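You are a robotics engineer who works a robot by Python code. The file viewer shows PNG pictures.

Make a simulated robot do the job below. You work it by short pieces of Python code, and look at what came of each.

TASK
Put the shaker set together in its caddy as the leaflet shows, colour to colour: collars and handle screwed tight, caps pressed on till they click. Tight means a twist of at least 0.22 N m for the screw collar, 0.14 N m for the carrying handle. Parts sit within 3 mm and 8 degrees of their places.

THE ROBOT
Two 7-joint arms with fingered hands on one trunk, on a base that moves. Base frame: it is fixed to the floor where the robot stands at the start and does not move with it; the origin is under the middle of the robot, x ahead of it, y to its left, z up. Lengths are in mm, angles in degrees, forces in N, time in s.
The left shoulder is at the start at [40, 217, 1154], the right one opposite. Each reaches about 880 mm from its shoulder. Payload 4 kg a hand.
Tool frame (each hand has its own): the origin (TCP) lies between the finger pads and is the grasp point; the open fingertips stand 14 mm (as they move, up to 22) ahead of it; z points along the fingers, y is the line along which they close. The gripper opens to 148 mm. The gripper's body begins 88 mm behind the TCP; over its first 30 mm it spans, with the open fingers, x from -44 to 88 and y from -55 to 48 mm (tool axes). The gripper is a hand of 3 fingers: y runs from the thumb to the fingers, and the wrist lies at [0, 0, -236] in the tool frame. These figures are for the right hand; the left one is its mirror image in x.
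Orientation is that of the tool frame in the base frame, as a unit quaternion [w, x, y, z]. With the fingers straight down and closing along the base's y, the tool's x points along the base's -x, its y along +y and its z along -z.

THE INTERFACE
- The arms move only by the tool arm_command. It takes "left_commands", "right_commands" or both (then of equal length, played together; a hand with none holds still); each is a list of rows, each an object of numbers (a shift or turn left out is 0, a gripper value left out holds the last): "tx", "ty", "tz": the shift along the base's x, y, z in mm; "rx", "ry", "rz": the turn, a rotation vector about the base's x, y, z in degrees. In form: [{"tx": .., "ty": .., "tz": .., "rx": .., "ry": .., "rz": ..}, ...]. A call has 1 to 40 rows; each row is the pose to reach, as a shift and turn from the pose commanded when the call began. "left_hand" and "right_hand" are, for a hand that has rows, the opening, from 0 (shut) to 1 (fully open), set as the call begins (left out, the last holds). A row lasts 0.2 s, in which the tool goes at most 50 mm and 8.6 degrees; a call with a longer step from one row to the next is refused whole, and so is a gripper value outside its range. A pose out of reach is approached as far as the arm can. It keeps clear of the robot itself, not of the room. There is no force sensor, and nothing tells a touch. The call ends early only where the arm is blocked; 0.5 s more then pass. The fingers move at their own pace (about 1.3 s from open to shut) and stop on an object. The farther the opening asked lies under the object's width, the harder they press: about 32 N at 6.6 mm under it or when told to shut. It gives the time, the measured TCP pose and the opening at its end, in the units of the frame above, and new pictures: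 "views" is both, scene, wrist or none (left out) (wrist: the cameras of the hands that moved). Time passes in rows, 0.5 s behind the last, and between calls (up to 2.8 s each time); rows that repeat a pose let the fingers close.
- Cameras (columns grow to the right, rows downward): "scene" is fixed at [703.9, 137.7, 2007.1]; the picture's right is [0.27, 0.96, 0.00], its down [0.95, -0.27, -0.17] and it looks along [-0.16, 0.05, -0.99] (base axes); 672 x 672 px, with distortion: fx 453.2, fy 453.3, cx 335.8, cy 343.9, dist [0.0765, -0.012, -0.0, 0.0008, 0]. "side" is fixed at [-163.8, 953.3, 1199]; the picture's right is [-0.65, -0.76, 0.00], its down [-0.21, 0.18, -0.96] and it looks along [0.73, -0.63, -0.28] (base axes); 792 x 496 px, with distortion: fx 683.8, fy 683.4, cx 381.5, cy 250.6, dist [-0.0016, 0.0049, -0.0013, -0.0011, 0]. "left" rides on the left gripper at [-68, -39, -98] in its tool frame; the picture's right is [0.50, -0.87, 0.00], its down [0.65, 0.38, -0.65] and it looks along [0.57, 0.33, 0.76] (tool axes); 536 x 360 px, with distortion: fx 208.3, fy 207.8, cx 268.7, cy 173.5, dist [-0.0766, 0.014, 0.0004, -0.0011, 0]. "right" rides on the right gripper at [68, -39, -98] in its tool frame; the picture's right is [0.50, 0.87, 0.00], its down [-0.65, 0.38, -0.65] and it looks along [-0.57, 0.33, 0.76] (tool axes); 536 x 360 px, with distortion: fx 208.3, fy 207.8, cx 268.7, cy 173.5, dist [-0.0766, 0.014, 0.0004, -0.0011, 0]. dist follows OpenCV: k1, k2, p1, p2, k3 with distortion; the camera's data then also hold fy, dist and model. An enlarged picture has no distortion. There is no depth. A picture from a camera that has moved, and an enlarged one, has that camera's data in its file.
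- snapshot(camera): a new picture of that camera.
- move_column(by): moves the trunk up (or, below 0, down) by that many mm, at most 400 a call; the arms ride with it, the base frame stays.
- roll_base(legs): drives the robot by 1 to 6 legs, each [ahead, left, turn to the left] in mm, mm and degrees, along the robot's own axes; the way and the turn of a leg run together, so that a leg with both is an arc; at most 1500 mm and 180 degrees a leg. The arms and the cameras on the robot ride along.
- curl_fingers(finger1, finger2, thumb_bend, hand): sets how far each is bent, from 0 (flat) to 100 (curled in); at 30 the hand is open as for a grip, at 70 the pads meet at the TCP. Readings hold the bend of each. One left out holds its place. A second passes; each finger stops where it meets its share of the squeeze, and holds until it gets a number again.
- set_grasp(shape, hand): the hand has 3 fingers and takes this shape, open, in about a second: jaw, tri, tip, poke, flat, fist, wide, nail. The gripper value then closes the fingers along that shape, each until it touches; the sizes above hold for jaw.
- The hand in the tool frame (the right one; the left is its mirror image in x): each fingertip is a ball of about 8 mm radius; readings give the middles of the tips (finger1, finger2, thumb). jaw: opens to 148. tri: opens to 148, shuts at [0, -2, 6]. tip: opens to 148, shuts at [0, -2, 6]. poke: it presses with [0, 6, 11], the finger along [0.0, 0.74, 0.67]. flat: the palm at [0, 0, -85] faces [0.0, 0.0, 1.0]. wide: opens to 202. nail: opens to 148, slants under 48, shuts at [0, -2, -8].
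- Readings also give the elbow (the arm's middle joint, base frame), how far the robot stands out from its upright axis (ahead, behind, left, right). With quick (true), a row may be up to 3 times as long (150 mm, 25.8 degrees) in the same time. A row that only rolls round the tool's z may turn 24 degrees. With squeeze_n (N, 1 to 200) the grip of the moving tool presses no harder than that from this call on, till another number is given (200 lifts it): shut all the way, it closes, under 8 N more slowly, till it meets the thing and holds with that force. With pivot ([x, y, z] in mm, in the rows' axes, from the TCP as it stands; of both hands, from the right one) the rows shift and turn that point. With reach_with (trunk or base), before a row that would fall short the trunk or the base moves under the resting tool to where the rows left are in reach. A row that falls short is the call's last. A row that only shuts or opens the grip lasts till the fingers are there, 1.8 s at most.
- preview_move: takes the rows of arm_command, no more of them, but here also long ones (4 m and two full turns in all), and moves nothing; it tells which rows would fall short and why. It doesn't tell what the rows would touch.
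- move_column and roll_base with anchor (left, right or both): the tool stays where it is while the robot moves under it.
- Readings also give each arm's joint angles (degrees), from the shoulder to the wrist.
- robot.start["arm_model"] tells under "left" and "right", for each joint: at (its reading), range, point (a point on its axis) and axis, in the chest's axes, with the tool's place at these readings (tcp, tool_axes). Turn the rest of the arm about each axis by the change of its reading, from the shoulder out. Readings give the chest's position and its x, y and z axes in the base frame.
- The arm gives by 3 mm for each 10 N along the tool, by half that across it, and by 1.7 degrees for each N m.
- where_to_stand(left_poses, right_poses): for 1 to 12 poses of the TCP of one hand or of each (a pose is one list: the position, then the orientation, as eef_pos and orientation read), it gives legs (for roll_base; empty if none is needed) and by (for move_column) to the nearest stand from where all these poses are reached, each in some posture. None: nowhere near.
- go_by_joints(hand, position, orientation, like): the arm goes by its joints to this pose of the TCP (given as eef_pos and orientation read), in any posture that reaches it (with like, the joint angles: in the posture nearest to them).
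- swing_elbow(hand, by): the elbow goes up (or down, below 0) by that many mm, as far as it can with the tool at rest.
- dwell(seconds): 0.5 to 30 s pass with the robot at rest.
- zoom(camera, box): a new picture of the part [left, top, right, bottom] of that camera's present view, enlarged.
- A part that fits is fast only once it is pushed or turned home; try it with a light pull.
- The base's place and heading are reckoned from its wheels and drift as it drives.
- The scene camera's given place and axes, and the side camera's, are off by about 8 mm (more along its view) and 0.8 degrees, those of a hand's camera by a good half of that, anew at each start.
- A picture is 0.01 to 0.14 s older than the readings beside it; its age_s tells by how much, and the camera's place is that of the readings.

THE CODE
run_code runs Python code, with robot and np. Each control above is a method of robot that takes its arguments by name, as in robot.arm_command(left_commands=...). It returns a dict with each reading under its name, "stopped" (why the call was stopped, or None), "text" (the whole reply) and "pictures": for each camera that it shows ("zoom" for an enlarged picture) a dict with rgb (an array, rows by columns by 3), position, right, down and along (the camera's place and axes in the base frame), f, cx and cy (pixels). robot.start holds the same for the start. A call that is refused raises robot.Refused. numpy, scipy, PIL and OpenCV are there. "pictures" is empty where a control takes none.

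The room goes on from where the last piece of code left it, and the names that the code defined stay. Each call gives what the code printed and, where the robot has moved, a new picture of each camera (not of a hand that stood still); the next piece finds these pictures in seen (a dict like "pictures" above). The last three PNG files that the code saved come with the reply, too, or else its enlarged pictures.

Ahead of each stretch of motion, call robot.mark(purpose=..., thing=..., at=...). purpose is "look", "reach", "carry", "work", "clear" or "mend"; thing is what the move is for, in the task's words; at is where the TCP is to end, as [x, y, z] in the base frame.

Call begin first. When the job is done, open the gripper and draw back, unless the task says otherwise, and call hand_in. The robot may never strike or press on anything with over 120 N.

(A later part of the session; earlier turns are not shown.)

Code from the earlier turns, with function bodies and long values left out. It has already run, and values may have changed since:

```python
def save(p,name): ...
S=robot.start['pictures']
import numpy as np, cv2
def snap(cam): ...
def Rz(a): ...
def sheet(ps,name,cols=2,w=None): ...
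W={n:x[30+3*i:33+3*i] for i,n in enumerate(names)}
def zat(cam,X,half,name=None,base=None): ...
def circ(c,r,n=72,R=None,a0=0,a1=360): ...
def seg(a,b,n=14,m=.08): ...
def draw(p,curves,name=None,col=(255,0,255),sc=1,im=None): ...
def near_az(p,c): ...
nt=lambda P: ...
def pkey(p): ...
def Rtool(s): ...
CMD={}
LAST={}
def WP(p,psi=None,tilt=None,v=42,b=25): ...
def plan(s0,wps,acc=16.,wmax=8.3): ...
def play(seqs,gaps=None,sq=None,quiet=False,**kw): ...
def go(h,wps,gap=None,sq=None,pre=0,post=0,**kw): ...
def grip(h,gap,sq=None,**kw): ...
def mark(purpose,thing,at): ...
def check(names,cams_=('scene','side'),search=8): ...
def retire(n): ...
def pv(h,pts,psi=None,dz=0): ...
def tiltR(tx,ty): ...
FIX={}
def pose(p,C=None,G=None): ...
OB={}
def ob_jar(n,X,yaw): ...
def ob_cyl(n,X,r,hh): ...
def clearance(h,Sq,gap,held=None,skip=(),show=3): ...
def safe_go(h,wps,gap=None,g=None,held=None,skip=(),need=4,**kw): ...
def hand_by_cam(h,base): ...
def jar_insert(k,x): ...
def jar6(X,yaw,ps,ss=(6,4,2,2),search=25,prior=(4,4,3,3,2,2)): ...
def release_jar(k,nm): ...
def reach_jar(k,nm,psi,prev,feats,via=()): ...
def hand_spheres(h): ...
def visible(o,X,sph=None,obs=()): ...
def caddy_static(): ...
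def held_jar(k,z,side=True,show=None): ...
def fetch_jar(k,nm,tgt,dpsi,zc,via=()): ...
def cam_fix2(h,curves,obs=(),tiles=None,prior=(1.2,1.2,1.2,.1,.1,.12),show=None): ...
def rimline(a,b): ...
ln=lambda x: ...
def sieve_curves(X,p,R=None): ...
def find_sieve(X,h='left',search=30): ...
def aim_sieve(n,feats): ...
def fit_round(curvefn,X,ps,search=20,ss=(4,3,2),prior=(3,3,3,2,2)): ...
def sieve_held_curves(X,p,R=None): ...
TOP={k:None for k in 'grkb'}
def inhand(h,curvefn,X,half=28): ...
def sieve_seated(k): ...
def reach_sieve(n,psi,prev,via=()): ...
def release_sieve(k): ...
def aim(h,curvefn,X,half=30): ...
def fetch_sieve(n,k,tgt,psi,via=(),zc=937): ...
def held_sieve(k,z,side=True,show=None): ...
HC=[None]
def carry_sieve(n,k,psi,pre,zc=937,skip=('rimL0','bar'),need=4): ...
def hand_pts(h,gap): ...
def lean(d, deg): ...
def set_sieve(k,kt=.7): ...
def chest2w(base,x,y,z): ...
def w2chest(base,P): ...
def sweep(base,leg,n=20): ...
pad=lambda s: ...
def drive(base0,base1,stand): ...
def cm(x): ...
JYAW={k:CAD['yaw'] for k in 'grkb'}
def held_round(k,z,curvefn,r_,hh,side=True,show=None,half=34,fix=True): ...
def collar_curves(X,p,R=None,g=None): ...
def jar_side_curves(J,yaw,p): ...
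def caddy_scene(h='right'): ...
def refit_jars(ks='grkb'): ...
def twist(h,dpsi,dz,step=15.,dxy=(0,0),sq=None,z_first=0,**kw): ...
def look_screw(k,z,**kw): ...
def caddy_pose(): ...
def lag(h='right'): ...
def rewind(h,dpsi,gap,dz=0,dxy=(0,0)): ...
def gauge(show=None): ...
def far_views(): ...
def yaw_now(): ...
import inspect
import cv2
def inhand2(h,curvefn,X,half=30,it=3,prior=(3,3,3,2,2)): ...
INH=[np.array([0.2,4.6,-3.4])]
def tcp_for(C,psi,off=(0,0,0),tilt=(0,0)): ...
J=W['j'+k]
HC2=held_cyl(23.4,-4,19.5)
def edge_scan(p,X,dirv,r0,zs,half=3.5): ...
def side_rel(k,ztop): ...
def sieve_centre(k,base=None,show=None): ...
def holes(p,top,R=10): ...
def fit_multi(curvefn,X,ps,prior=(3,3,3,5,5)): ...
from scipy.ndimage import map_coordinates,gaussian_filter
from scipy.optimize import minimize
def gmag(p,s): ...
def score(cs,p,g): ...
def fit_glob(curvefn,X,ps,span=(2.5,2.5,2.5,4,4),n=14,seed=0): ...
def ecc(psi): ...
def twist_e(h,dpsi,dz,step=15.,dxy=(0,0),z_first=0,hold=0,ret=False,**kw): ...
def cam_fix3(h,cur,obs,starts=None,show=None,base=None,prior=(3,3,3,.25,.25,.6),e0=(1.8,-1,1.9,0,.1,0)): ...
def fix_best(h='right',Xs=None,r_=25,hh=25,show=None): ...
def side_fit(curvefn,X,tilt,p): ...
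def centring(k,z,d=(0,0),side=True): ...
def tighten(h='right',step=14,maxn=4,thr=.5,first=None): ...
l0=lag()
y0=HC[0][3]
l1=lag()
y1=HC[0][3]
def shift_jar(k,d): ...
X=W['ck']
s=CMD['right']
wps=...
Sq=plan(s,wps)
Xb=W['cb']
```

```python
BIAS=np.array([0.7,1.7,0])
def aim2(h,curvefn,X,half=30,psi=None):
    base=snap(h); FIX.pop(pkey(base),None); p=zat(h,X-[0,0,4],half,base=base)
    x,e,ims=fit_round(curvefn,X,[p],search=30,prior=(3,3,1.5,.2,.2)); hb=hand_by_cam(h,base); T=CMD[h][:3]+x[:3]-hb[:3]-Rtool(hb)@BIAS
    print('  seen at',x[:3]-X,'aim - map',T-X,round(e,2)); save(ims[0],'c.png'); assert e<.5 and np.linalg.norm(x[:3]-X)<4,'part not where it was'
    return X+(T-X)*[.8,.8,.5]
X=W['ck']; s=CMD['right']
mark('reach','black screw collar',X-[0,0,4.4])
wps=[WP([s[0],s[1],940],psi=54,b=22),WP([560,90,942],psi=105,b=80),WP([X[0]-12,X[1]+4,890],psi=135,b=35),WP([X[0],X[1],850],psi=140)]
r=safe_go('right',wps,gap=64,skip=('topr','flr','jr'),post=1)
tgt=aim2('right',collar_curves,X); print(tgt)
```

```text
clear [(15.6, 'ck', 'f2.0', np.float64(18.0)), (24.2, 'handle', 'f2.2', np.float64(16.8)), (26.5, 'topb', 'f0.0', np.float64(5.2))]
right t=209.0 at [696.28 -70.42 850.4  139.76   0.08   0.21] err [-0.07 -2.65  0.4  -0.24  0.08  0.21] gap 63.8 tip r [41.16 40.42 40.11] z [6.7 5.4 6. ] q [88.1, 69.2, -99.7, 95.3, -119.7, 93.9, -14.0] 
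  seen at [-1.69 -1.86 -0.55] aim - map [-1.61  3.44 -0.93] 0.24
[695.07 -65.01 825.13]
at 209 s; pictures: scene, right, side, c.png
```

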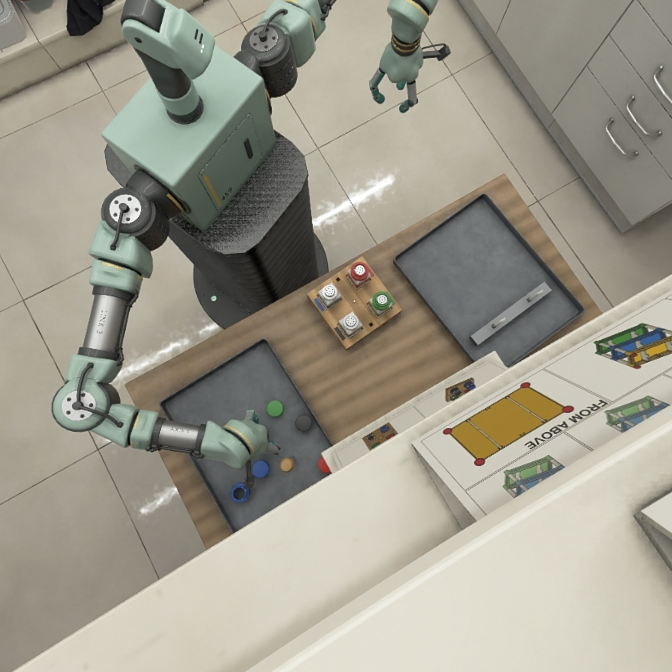

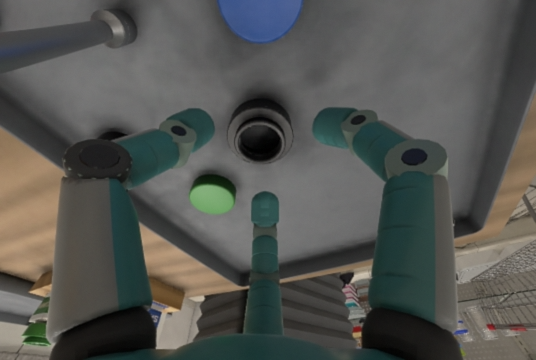

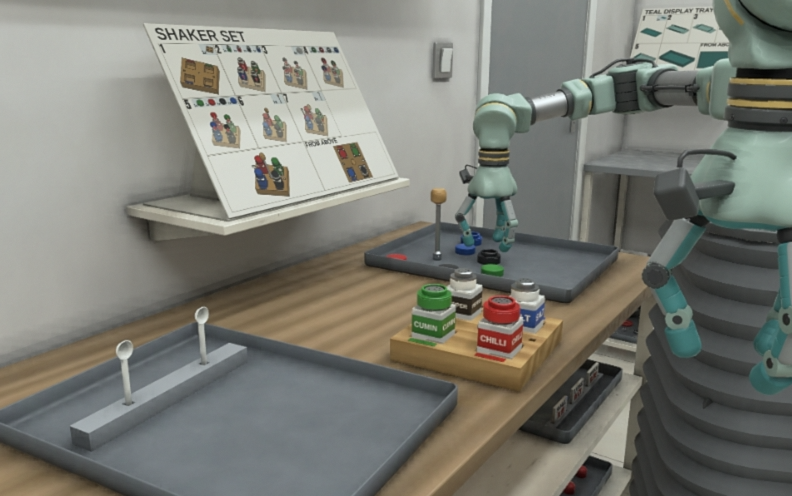

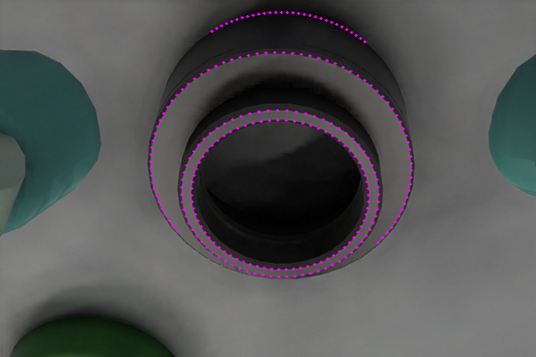

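```python
base=snap('right'); KEEP={'foot1':zat('right',W['knob']-[0,0,135],22,base=base),'pb1':zat('right',W['pb'],30,base=base),'pg1':zat('right',W['pg'],30,base=base)}
sheet(list(KEEP.values()),'a.png',cols=3)
caddy_pose(); refit_jars()
s=CMD['right']
r=go('right',[WP([tgt[0],tgt[1],838],b=4,v=14),WP(tgt-[0,0,4.4],v=14)])
r=grip('right',0,12)
def inhand3(h,curvefn,X,half=32,span=(4,4,2,2,2)):
    b1=zat(h,X-[0,0,5],half); x,e,ims=fit_glob(curvefn,X,[b1],span=span); hb=hand_by_cam(h,b1); inh=Rtool(hb).T@(x[:3]-hb[:3]); print('  in hand (cam)',inh,'tilt rel',x[3:]-hb[4:],e,'world',x); save(ims[0],'c.png'); return inh
inh=inhand3('right',collar_curves,X)
```

```text
caddy moved [-0.06  0.02 -0.07] 0.26 634
 jar g [17.49  0.13  0.03  0.07] 0.03
 jar r [17.56 -0.59 -0.07 -0.03] 0.13
 jar k [19.47 -0.21 -0.1  -0.09] 0.19
 jar b [19.34 -0.98 -0.08  0.06] 0.08
right t=210.0 at [696.52 -64.72 821.7  139.9    0.01   0.36] err [ 1.45  0.29  0.97 -0.1   0.01  0.36] gap 63.8 tip r [41.16 40.42 40.11] z [6.7 5.4 6. ] q [84.0, 67.9, -99.5, 94.1, -119.5, 89.4, -11.8] 
right t=211.5 at [696.52 -64.82 821.9  139.9    0.08   0.21] err [ 1.45  0.19  1.17 -0.1   0.08  0.21] gap 41.2 tip r [28.65 27.29 28.41] z [5.8 5.2 6.4] q [84.0, 67.9, -99.5, 94.1, -119.5, 89.4, -11.7] 
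  in hand (cam) [ 0.5   2.71 -3.42] tilt rel [-0.2   0.59] [np.float64(0.757), np.float64(0.733), np.float64(0.702), np.float64(0.702)] world [695.34 -67.51 823.18  -0.14   0.98]
at 212 s; pictures: scene, right, side, a.png, c.png
```

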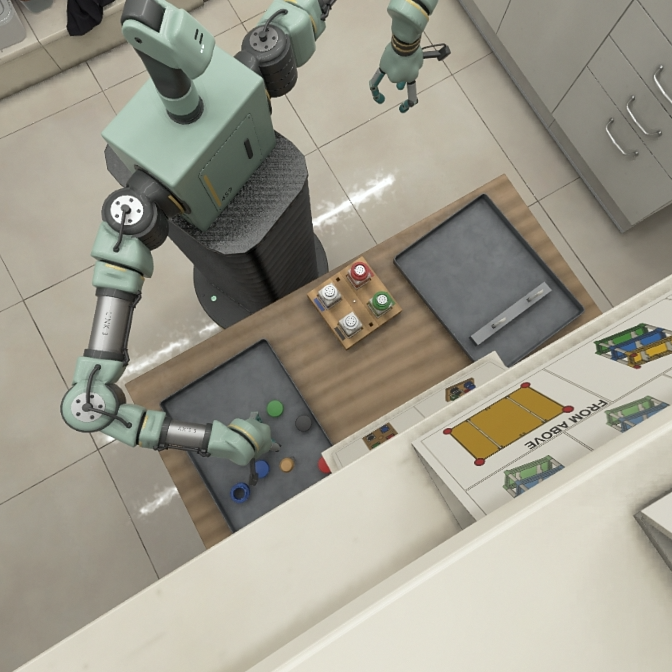

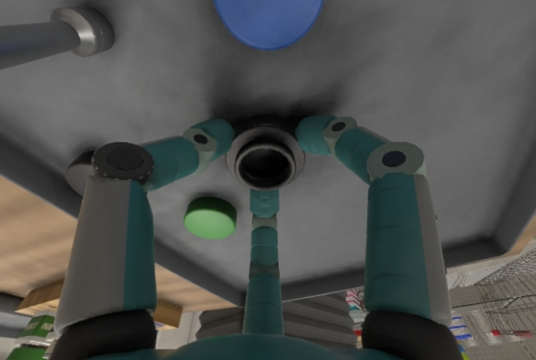

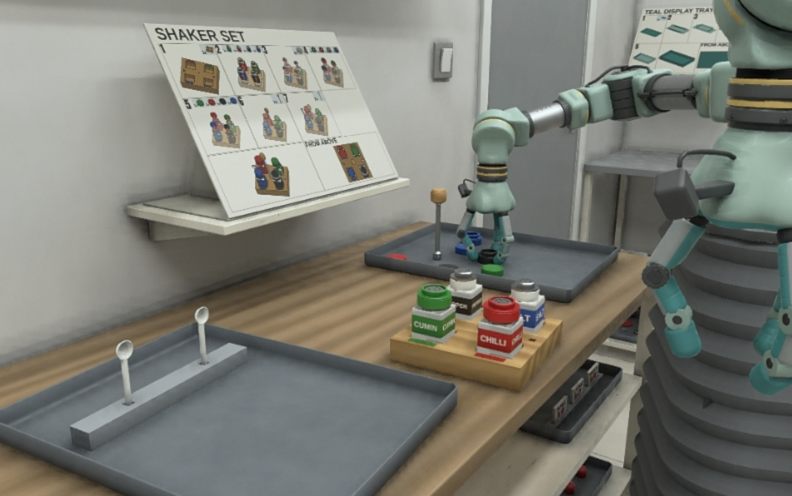

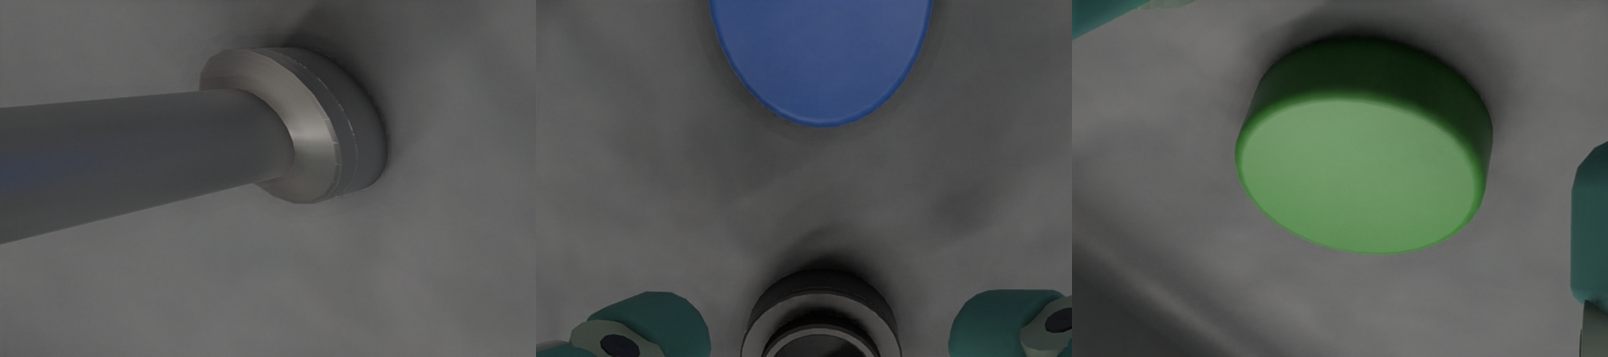

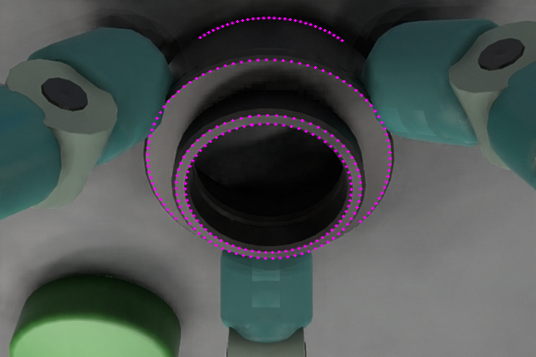

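```python
INH[0]=inh-BIAS; INH[0][2]=-3.9
retire('ck'); OB.pop('ck')
k='k'; J=W['j'+k]; off=np.array([3.0,-0.8,1.0]); PS=305
T=tcp_for([J[0],J[1],916.5],PS,off); s=CMD['right']
mark('carry','black screw collar',T-[0,0,12])
wps=[WP([s[0]-2,s[1],868],psi=145,b=20),WP([610,10,930],psi=190,b=50),WP([T[0]+15,T[1]-25,945],psi=PS-10,b=25),WP([T[0],T[1],936],psi=PS,b=8,v=25),WP(T,psi=PS,v=14)]
print(len(plan(s,wps)))
r=safe_go('right',wps,g=41,held=HC2,skip=('topk','flk','jk'),post=2,need=12)
x,rel,v=centring(k,916.5)
```

```text
25
  clear [(20.6, 'pg', 'f1.1', np.float64(0.0)), (24.9, 'topg', 'f0.1', np.float64(25.0)), (28.6, 'handle', 'cam', np.float64(3.8))]
right t=218.0 at [484.15 239.34 912.6  304.86   0.1   -0.31] err [ 3.47  0.14  1.   -0.14  0.1  -0.31] gap 41.5 tip r [29.64 27.29 27.4 ] z [5.7 5.2 6.3] q [101.0, 23.7, -105.9, 102.8, -110.2, 91.4, -127.3] 
  fix3 [-0.05 -0.55  1.37  0.19 -0.02  0.03] n 348 [0.677, 0.677, 0.677, 0.677]
  hand-cmd [ 2.75 -1.83  1.75  0.17  0.27 -0.52]
  side: dz -1.94 lateral -1.69 along [-0.74 -0.67]
  sieve seen [] | rel top [-1.01  2.21] rel bottom [-0.11  1.11] z 916.84 tilt [-2.79 -2.29] [0.575, 0.554] in hand [ 2.2   2.24 -5.44] lag -0.14 0.17 psi 305.0 q7 -127.3
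   neck centre -0.05 r 19.1 str 9.6 9.2
   collar centre -1.2 r 22.6 str 2.3 1.7
   dir [-0.74 -0.67] collar-neck -1.15
at 218 s; pictures: scene, right, side, c.png, d.png
```

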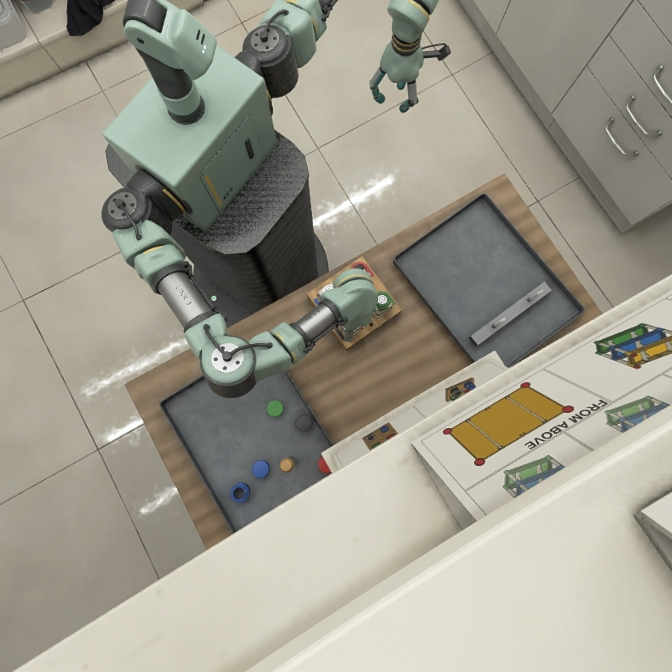

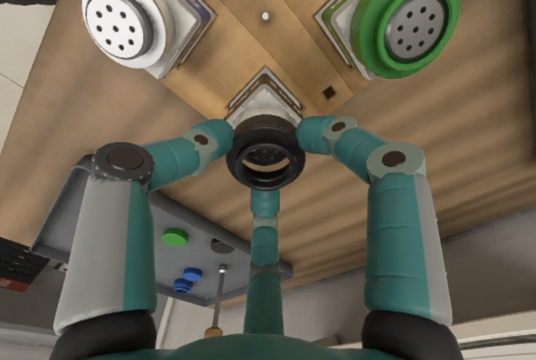

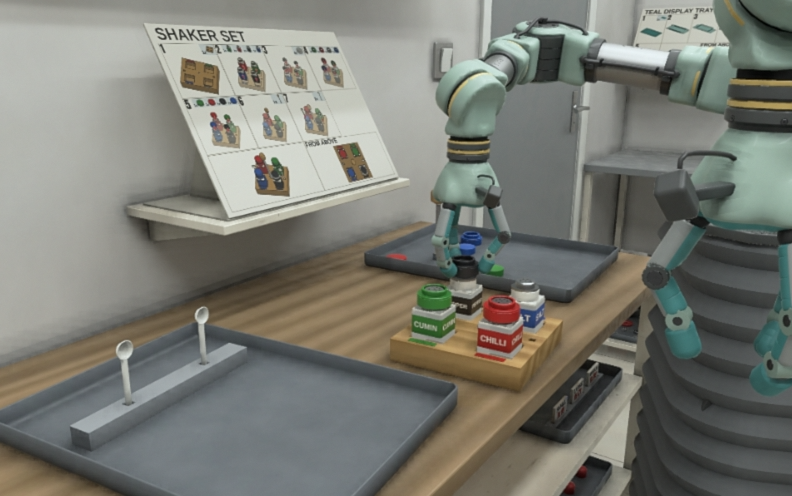

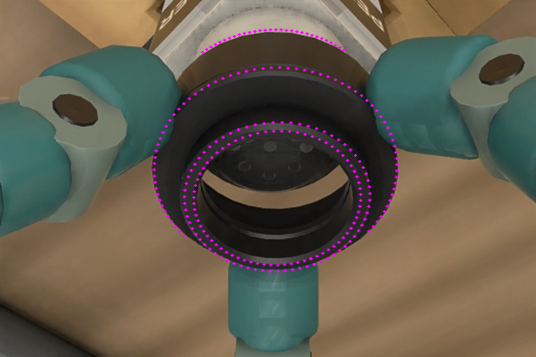

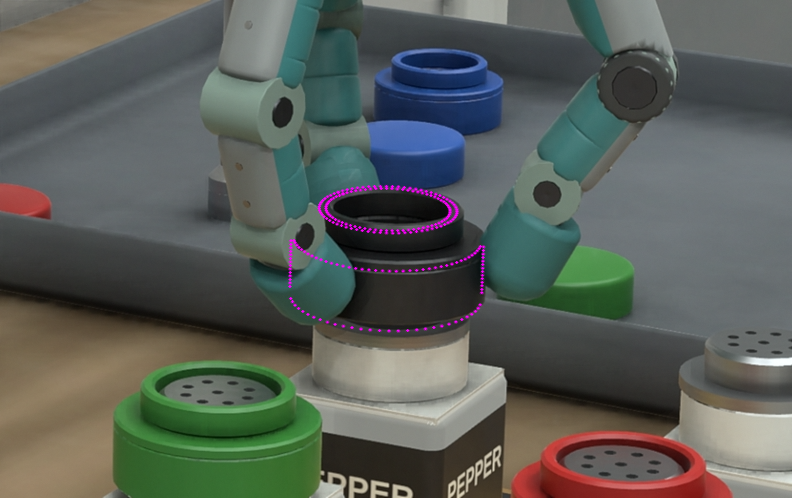

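```python
GAM=[False]
def gmag(p,s):
    im=p['rgb'].astype(float); im=5.5*np.log(im+12) if GAM[0] else np.sqrt(im+4)
    gx=gaussian_filter(im,(s,s,0),order=(0,1,0)); gy=gaussian_filter(im,(s,s,0),order=(1,0,0)); return gx*s,gy*s
def bright(im): return (255*(np.asarray(im['rgb'] if isinstance(im,dict) else im)/255.)**.5).astype(np.uint8)
def fit_glob(curvefn,X,ps,span=(2.5,2.5,2.5,4,4),t0=(0,0),tw=.004,seed=0):
    rs=np.random.RandomState(seed); G=[[gmag(p,s) for p in ps] for s in (3,1.3)]; X0=np.r_[X[:3],t0]
    f=lambda x,l:-sum(score(curvefn(x[:3],p,tiltR(x[3],x[4])),p,g) for p,g in zip(ps,G[l]))+tw*np.sum((x[3:]-t0)**2)
    c=[X0+rs.uniform(-1,1,5)*span for i in range(600)]; c.sort(key=lambda x:f(x,0)); out=[]
    for x in c[:6]:
        for l in (0,1): r_=minimize(f,x,args=(l,),method='Nelder-Mead',options=dict(initial_simplex=np.vstack([x,x+np.diag([.6,.6,.6,1.2,1.2])/(1+l)]),xatol=.03,fatol=1e-4,maxfev=250)); x=r_.x
        out.append((r_.fun,x))
    out.sort(key=lambda a:a[0]); x=out[0][1]
    return x,[round(-float(o[0]),3) for o in out[:4]],[draw(p,curvefn(x[:3],p,tiltR(x[3],x[4]))) for p in ps]
GAM[0]=True
Xs=np.r_[J[:2],916.5]; GAM[0]=False; base,e=fix_best(Xs=Xs,show='a.png'); GAM[0]=True
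pw=zat('right',Xs-[0,0,7],28,base=base); psd=zat('side',Xs-[0,0,10],25)
for ps in ([pw],[pw,psd]):
    x,e,ims=fit_glob(collar_curves,Xs,ps,span=(3,3,2.5,1.5,1.5),tw=.01); print(x[:2]-J[:2],x[2:],e)
sheet([bright(ims[0]),bright(draw(pw,[circ(J+[0,0,11.6],12.1),circ(J+[0,0,11.6],7.4,24),circ(J+[0,0,11.6],.3,8),circ(J-[0,0,12],19)]))],'c.png'); save(bright(ims[1]),'d.png')
```

```text
fix3 [-0.05 -0.57  1.37  0.2  -0.02  0.04] n 348 [0.675, 0.675, 0.675, 0.675]
  hand-cmd [ 2.75 -1.84  1.75  0.17  0.27 -0.51]
[0.06 1.15] [918.2   -0.09   0.06] [0.605, 0.603, 0.603, 0.529]
[0.03 1.15] [918.28   0.24  -0.11] [1.271, 1.269, 1.268, 1.209]
at 218 s; pictures: a.png, c.png, d.png
```

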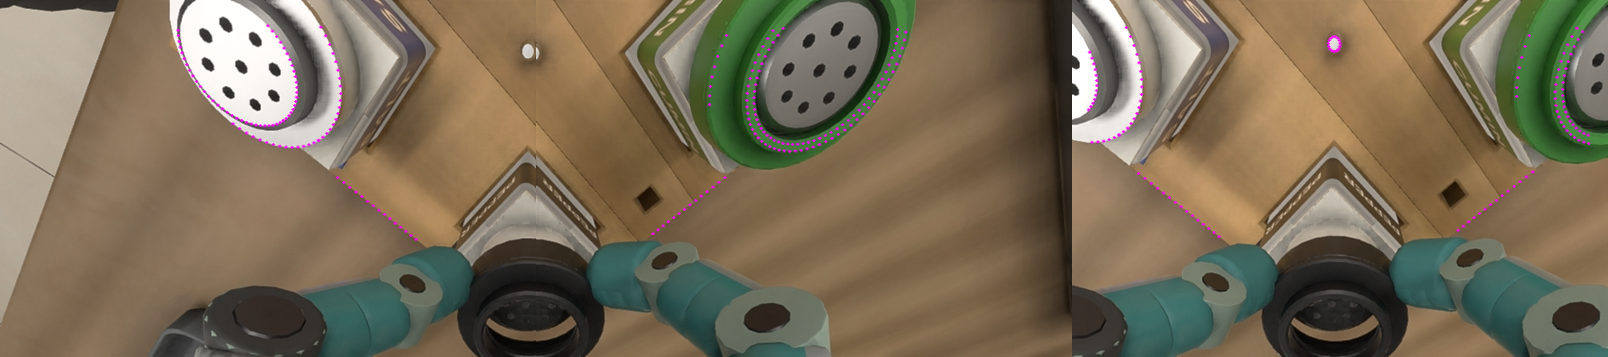

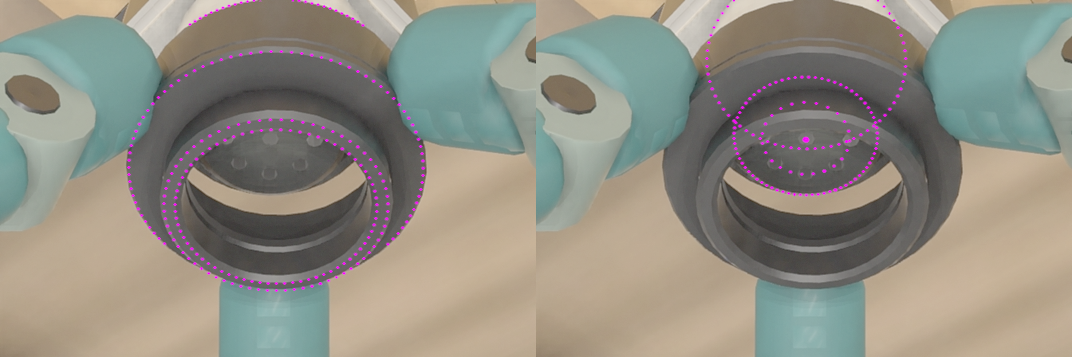

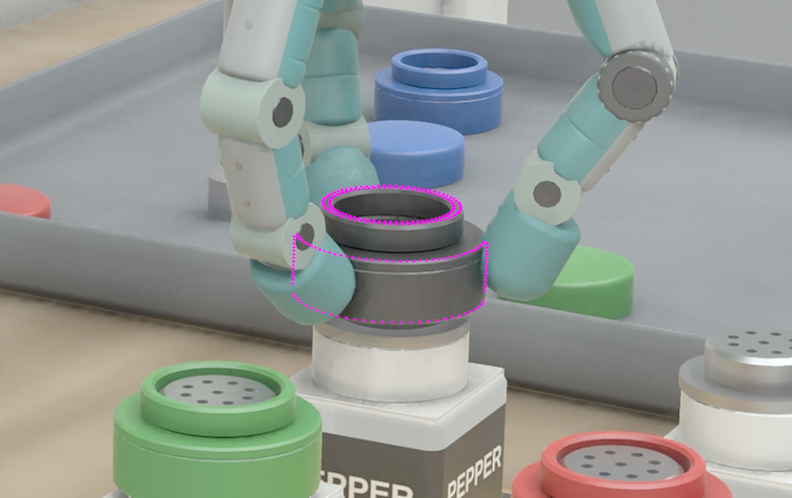

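```python
def centring(k,z,d=(0,0),dark=False,t0=(0,0),side=True):
    J=W['j'+k]; Xs=np.r_[J[:2],z]; GAM[0]=False; base,e=fix_best(Xs=Xs); S['side']=snap('side'); GAM[0]=dark
    pw=zat('right',Xs-[0,0,7],30,base=base); ps=[pw]+([zat('side',Xs-[0,0,10],25)] if side else [])
    x,e,ims=fit_glob(collar_curves,np.r_[J[:2]+d,z],ps,span=(2.5,2.5,2.5,1.5,1.5),tw=.006,t0=t0); GAM[0]=False
    hb=CMD['right']+HC[0]; v=Rtool(hb).T@(x[:3]+tiltR(x[3],x[4])@[0,0,-11]-hb[:3])-[0,0,11]-BIAS
    t=J+[0,0,11.6]; h,_=holes(zat('right',t,16,base=base),t); h=h[np.hypot(h[:,0],h[:,1])<2.8]; bot=x[:3]+tiltR(x[3],x[4])@[0,0,-22.6]
    print('  top off',x[:2]-J[:2],'bottom off',bot[:2]-J[:2],'z',round(x[2],2),'tilt',x[3:],e,'sieve',h.round(1),'in hand',v,'lag',round(lag(),2),round(HC[0][3],2),'psi',round(CMD['right'][3],1),'q7',LAST['r']['right_joint angles'][6])
    f=bright if dark else (lambda a:a)
    sheet([f(ims[0]),f(draw(pw,[circ(t,12.1),circ(t,7.4,24),circ(t,.3,8)]))],'c.png')
    if side: save(f(ims[1]),'d.png')
    return x,bot[:2]-J[:2],v
s=CMD['right'].copy(); d=np.array([-0.05,-1.2,0,0,0,0])
r=play({'right':np.array([s+d-[0,0,dz,0,0,0] for dz in (1.8,3.5,3.5,3.5)])})
x,rel,v=centring(k,914.7,dark=True)
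```

```text
right t=218.8 at [483.74 237.75 908.8  304.86   0.1   -0.31] err [ 3.11 -0.25  0.7  -0.14  0.1  -0.31] gap 41.5 tip r [29.64 27.29 27.4 ] z [5.7 5.2 6.3] q [100.6, 23.7, -106.1, 103.0, -110.4, 91.1, -127.0] 
  fix3 [-0.77 -1.77  1.23  0.15 -0.07  0.01] n 331 [0.642, 0.642, 0.642, 0.642]
  hand-cmd [ 2.98 -1.79  1.44  0.12  0.16 -0.42]
  top off [0.16 0.08] bottom off [0.15 0.14] z 914.55 tilt [0.14 0.03] [1.325, 1.325, 1.325, 1.324] sieve [[-0.1  0.2 17.9]] in hand [ 0.86  0.77 -4.99] lag -0.14 0.12 psi 305.0 q7 -127.0
at 219 s; pictures: scene, right, side, c.png, d.png
```

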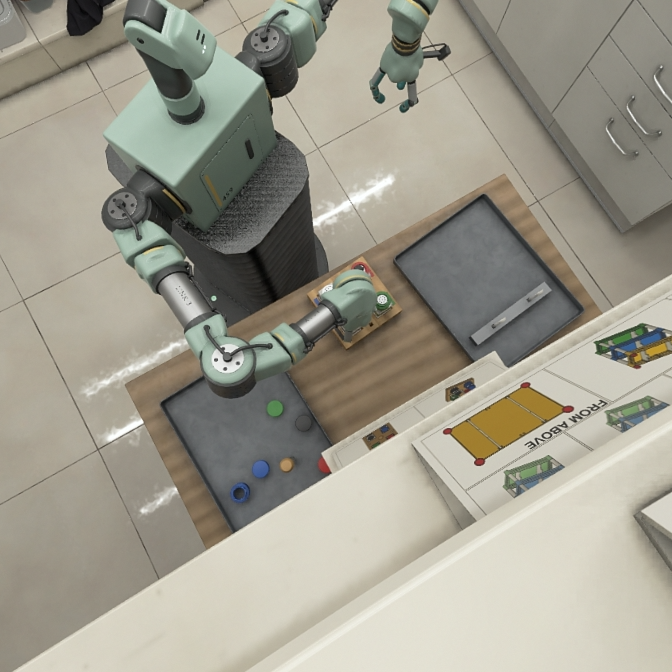

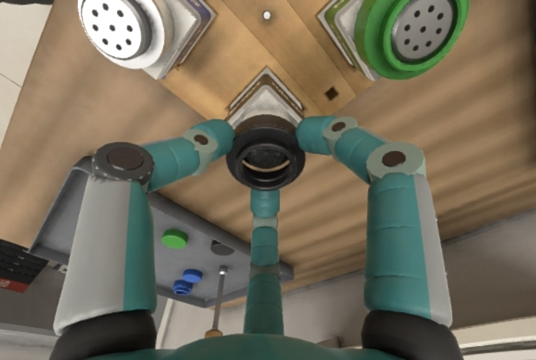

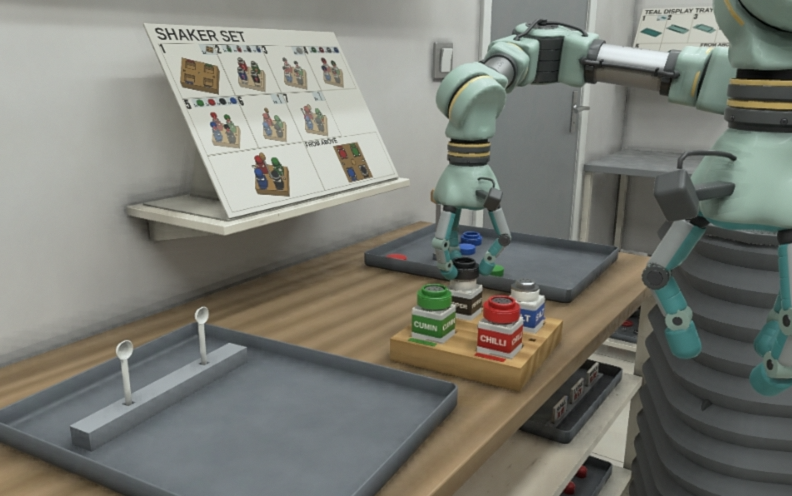

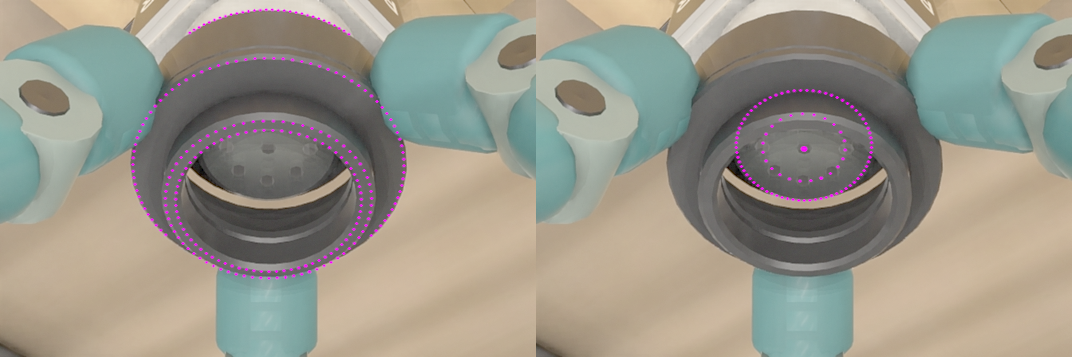

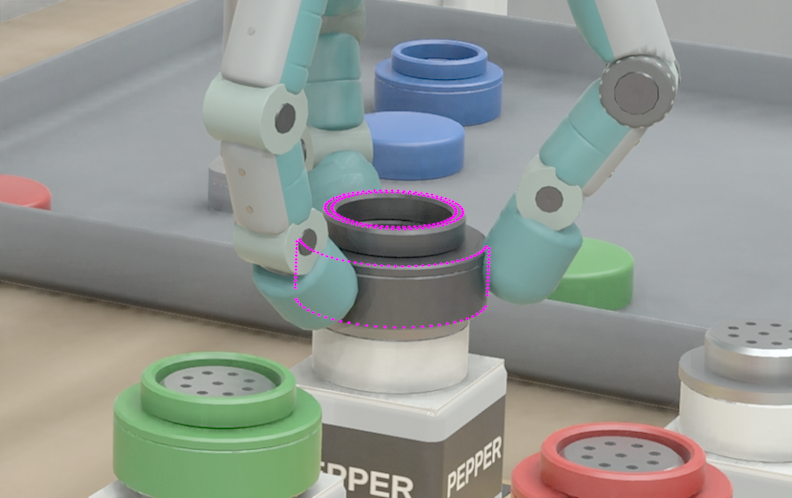

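```python
INH[0]=v.copy()
s=CMD['right'].copy(); d=np.array([-0.2,0,0,0,0,0])
r=play({'right':np.array([s+d-[0,0,dz,0,0,0] for dz in (1.5,3.5,5.5,7.5,9.3,10.3,10.3)])})
x,rel,v=centring(k,905.5,dark=True)
```

```text
right t=220.3 at [483.15 238.75 902.9  304.86   0.2   -0.36] err [ 2.72  0.75  5.1  -0.14  0.2  -0.36] gap 42.2 tip r [28.86 28.13 27.61] z [5.  5.4 5.8] q [99.9, 23.6, -106.3, 102.7, -110.9, 90.6, -126.7] 
  fix3 [-0.45 -1.11  2.21  0.36 -0.21  0.01] n 309 [0.643, 0.643, 0.643, 0.643]
  hand-cmd [ 2.43 -1.42  5.67  0.12  0.34 -0.56]
  top off [-0.19  0.93] bottom off [-0.14  0.96] z 907.69 tilt [ 0.08 -0.14] [1.107, 1.107, 1.107, 1.107] sieve [[ 0.3  0.7 20.9]] in hand [ 0.98  1.36 -4.19] lag -0.14 0.12 psi 305.0 q7 -126.7
at 220 s; pictures: scene, right, side, c.png, d.png
```

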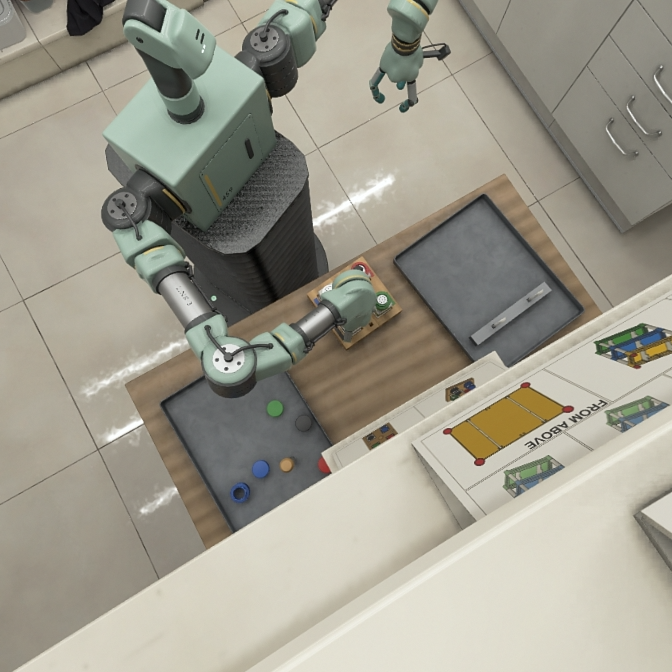

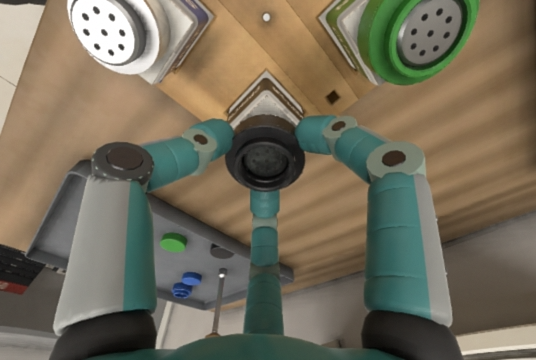

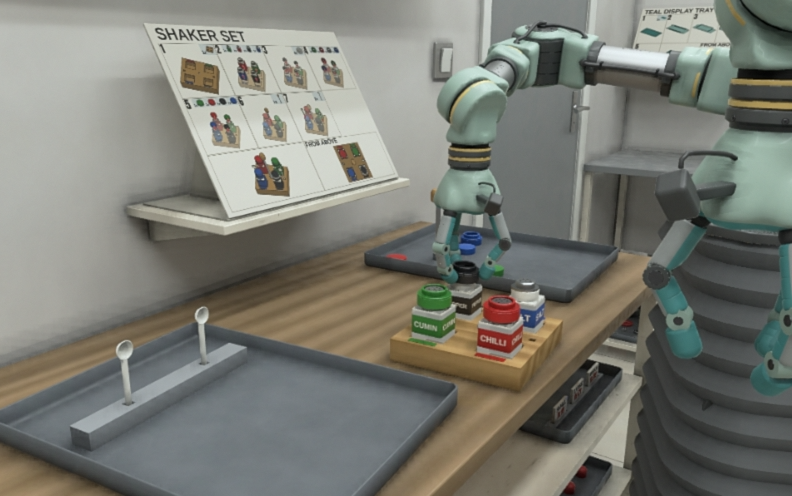

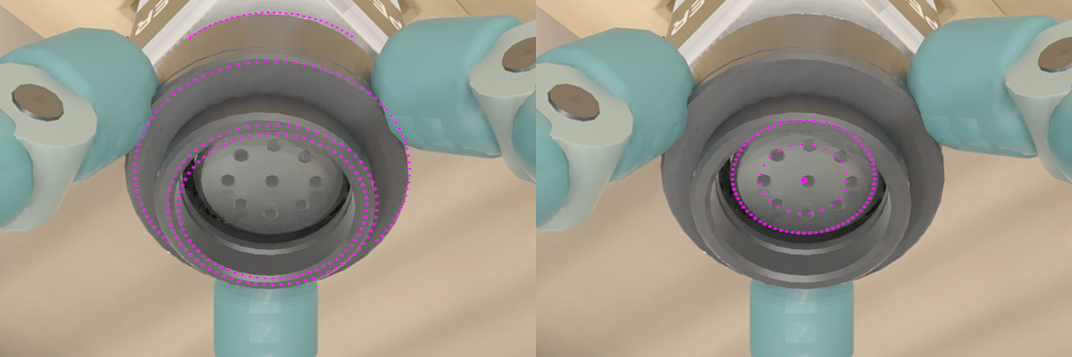

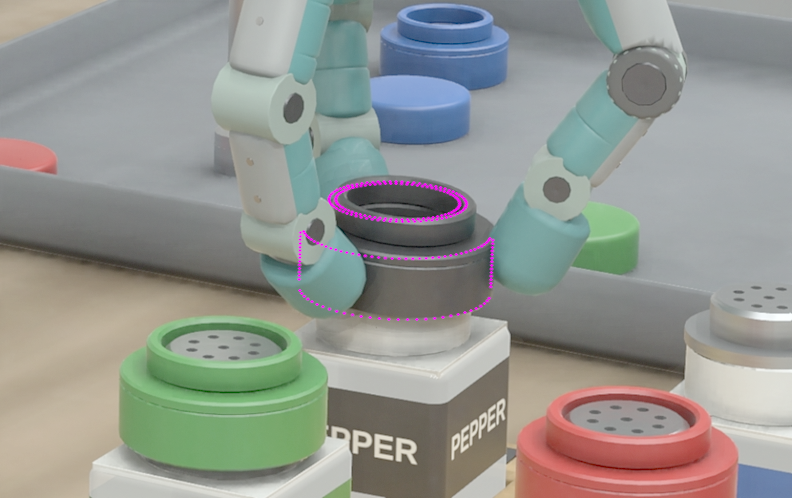

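```python
x,rel,v=centring(k,909.3,dark=True)
base=snap('right'); 
def jar_curves(Jc,yaw,p):
    o=pose(p)[1]; cs=[circ(Jc-[0,0,12],19,a0=near_az(p,Jc)-50,a1=near_az(p,Jc)+50)]
    for i in range(4):
        n=Rz(yaw+90*i)@[1,0,0]; d=o-(Jc+22.8*n-[0,0,35])
        if n@d/np.linalg.norm(d)>.15:
            for z in (12,21.8,47.8): cs.append(seg(Jc+Rz(yaw+90*i)@[22.8,-17,-z],Jc+Rz(yaw+90*i)@[22.8,17,-z],14,0))
    return cs
pj=zat('right',J-[0,0,25],35,base=base); save(cv2.resize(draw(pj,jar_curves(J,JYAW[k],pj)),None,fx=2,fy=2),'a.png')
p,e,o=side_rel(k,909.3)
```

```text
fix3 [-0.44 -1.06  2.19  0.34 -0.21  0.01] n 309 [0.645, 0.644, 0.644, 0.644]
  hand-cmd [ 2.43 -1.41  5.67  0.12  0.32 -0.56]
  top off [-1.21  0.93] bottom off [-0.53  0.33] z 909.03 tilt [-1.54 -1.72] [1.115, 1.112, 1.11, 1.109] sieve [[ 0.3  0.7 21.1]] in hand [ 1.13  0.61 -5.54] lag -0.14 0.12 psi 305.0 q7 -126.7
   neck centre -1.8 r 20.05 str 1.3 0.3
   collar centre 0.2 r 22.75 str 2.5 3.7
   dir [-0.74 -0.67] collar-neck 2.0
at 220 s; pictures: c.png, d.png, a.png
```

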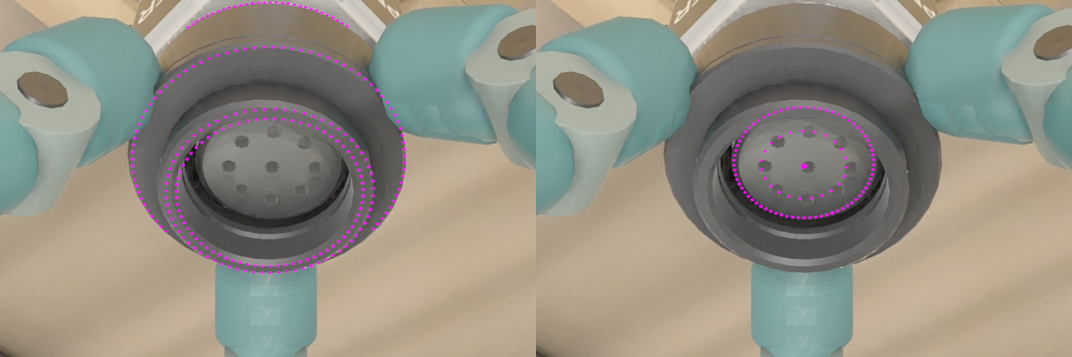

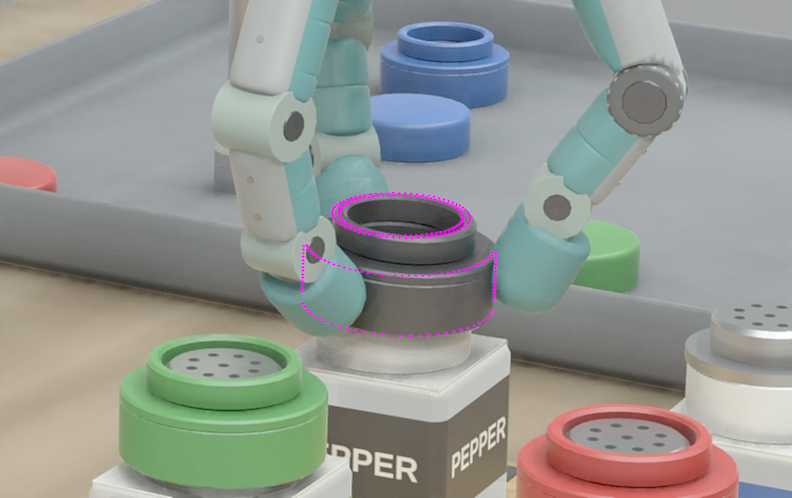

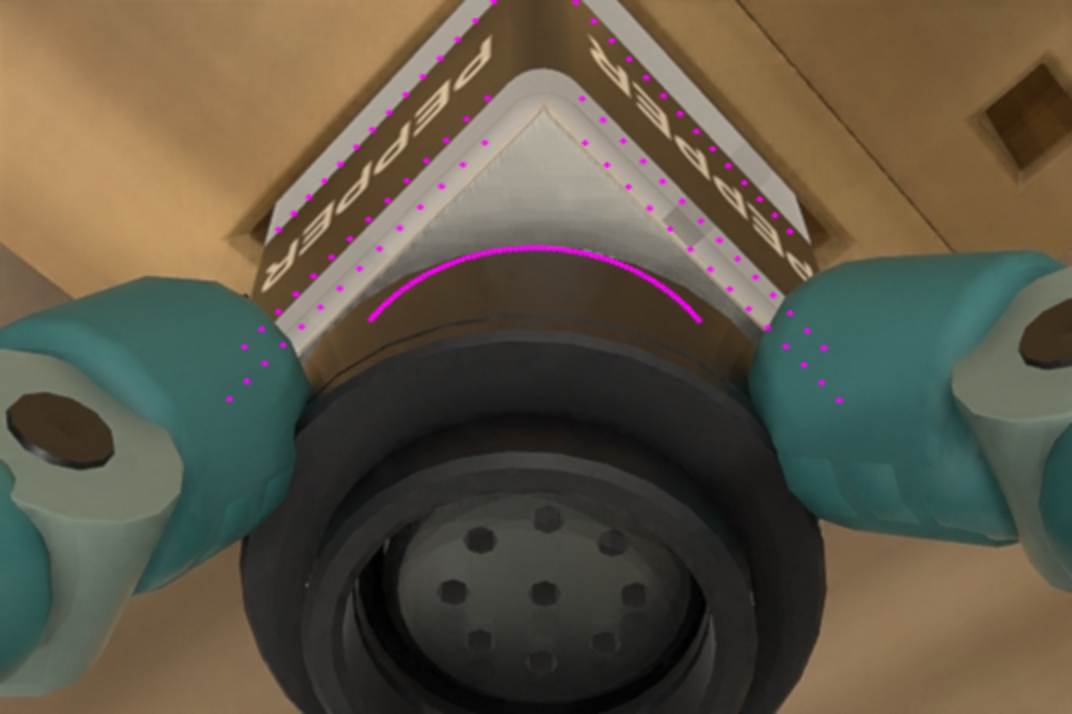

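```python
INH[0]=np.array([0.9,0.8,-5.2])
mark('work','black screw collar',CMD['right'][:3])
Sq=twist_e('right',35,-2.0,step=9,dxy=(0.5,0.3),z_first=2.8,hold=2,ret=True); print((Sq-CMD['right']).round(2))
r=play({'right':Sq})
x,rel,v=centring(k,907,dark=True)
```

```text
[[ 0.15  0.03  1.15  4.38  0.    0.  ]
 [ 0.46  0.11  2.05 13.12  0.    0.  ]
 [ 0.77  0.22  1.55 21.88  0.    0.  ]
 [ 1.07  0.36  1.05 30.62  0.    0.  ]
 [ 1.21  0.44  0.8  35.    0.    0.  ]
 [ 1.21  0.44  0.8  35.    0.    0.  ]
 [ 1.21  0.44  0.8  35.    0.    0.  ]]
right t=221.9 at [484.74 238.14 899.7  339.6   -0.13  -0.09] err [ 3.1  -0.3   1.1  -0.4  -0.13 -0.09] gap 41.4 tip r [29.87 25.93 27.01] z [4.7 4.7 4.9] q [102.0, 22.8, -109.9, 102.4, -107.8, 86.9, -160.5] 
  fix3 [ 0.43 -0.14  1.88 -0.18  0.17  0.03] n 438 [0.742, 0.742, 0.742, 0.742]
  hand-cmd [ 4.57 -1.79  1.77 -0.27 -0.34 -0.18]
  top off [-0.92  1.17] bottom off [-0.64  0.96] z 905.69 tilt [-0.53 -0.7 ] [1.112, 1.112, 1.112, 1.112] sieve [[-0.9  1.2 27.1]] in hand [ 2.68  0.53 -5.35] lag -0.4 -0.27 psi 340.0 q7 -160.5
at 222 s; pictures: scene, right, side, c.png, d.png
```

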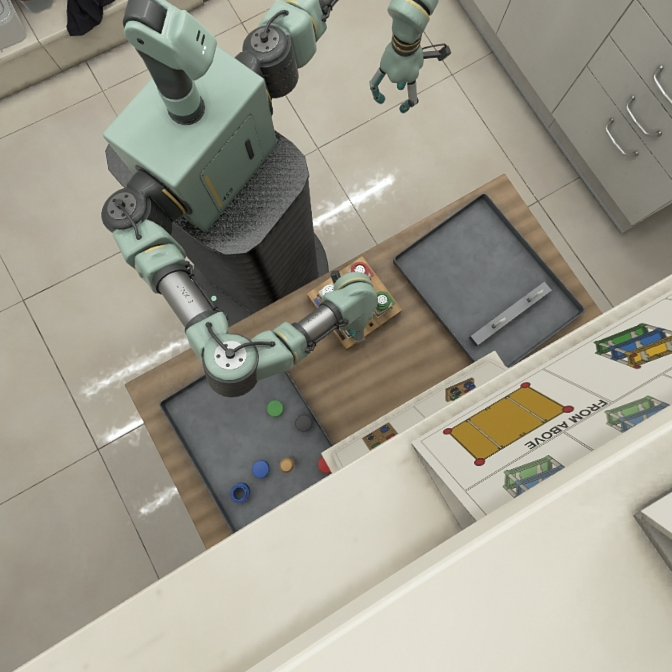

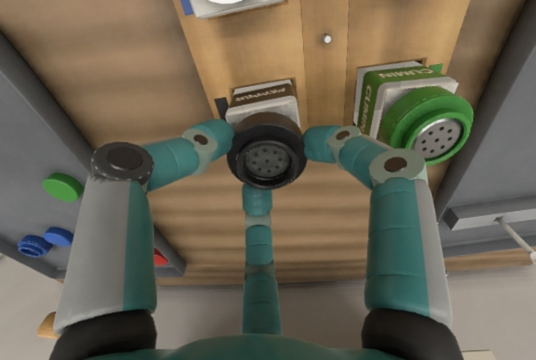

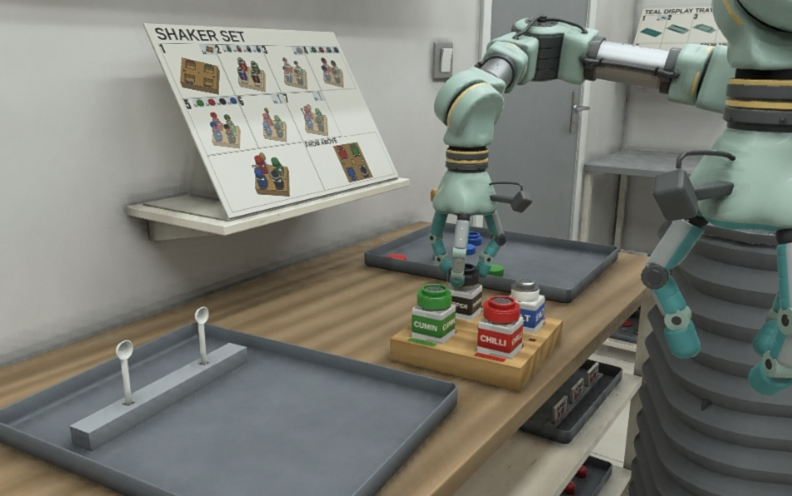

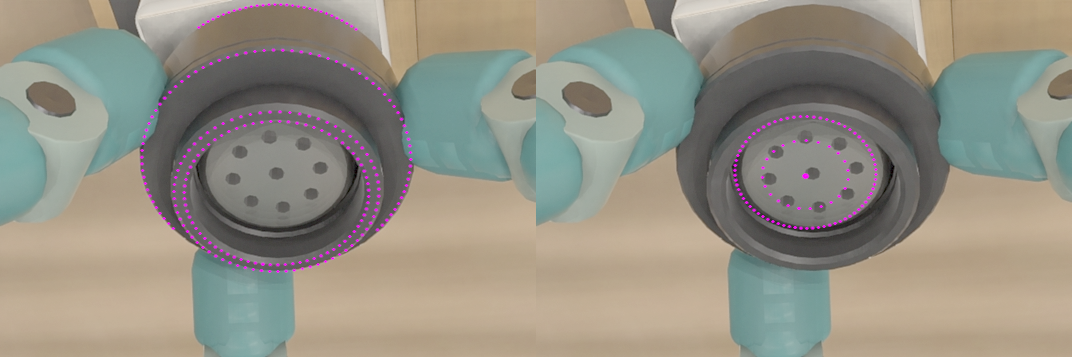

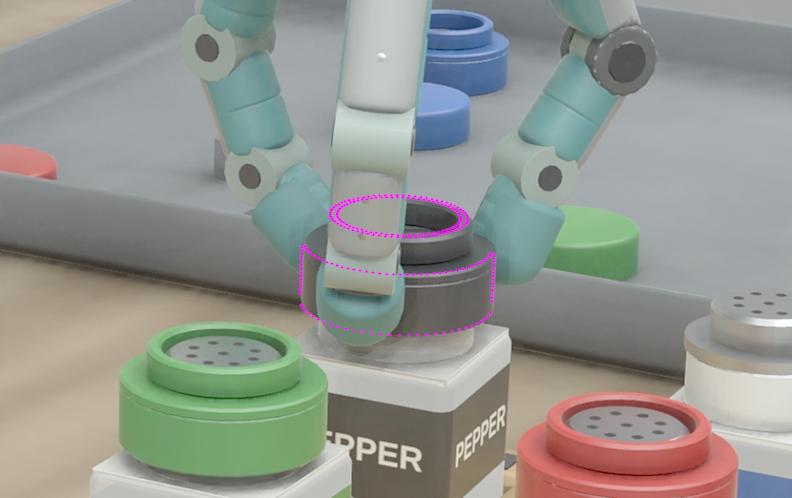

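```python
INH[0]=np.array([1.0,0.8,-5.3])
r=twist_e('right',-140,-1.1,step=14,dxy=(-0.3,-0.3),z_first=-0.7,hold=2)
x,rel,v=centring(k,904,dark=True); print(r['right_fingertips']); caddy_pose()
```

```text
right t=224.6 at [480.46 239.77 898.4  200.61  -0.25   0.07] err [ 0.99  0.13  1.6   0.61 -0.25  0.07] gap 43.5 tip r [33.39 23.8  27.01] z [6.3 5.9 4.9] q [90.8, 24.6, -94.5, 102.4, -122.5, 103.6, -27.5] 
  fix3 [-1.46  2.48  1.54  0.15 -0.01  0.32] n 728 [0.589, 0.589, 0.587, 0.587]
  hand-cmd [ 1.47  0.61  2.39  1.06 -0.19  0.27]
  top off [3.56 1.29] bottom off [4.03 1.09] z 904.37 tilt [-0.49 -1.18] [0.974, 0.971, 0.969, 0.963] sieve [] in hand [ 6.22  1.21 -5.22] lag 0.61 1.06 psi 200.0 q7 -27.5
[[28.8, 16.9, 6.3], [-18.8, 14.6, 5.9], [0.6, -27.0, 4.9]]
  caddy moved [-0.06  0.01 -0.07] 0.26 594
at 225 s; pictures: scene, right, side, c.png, d.png
```

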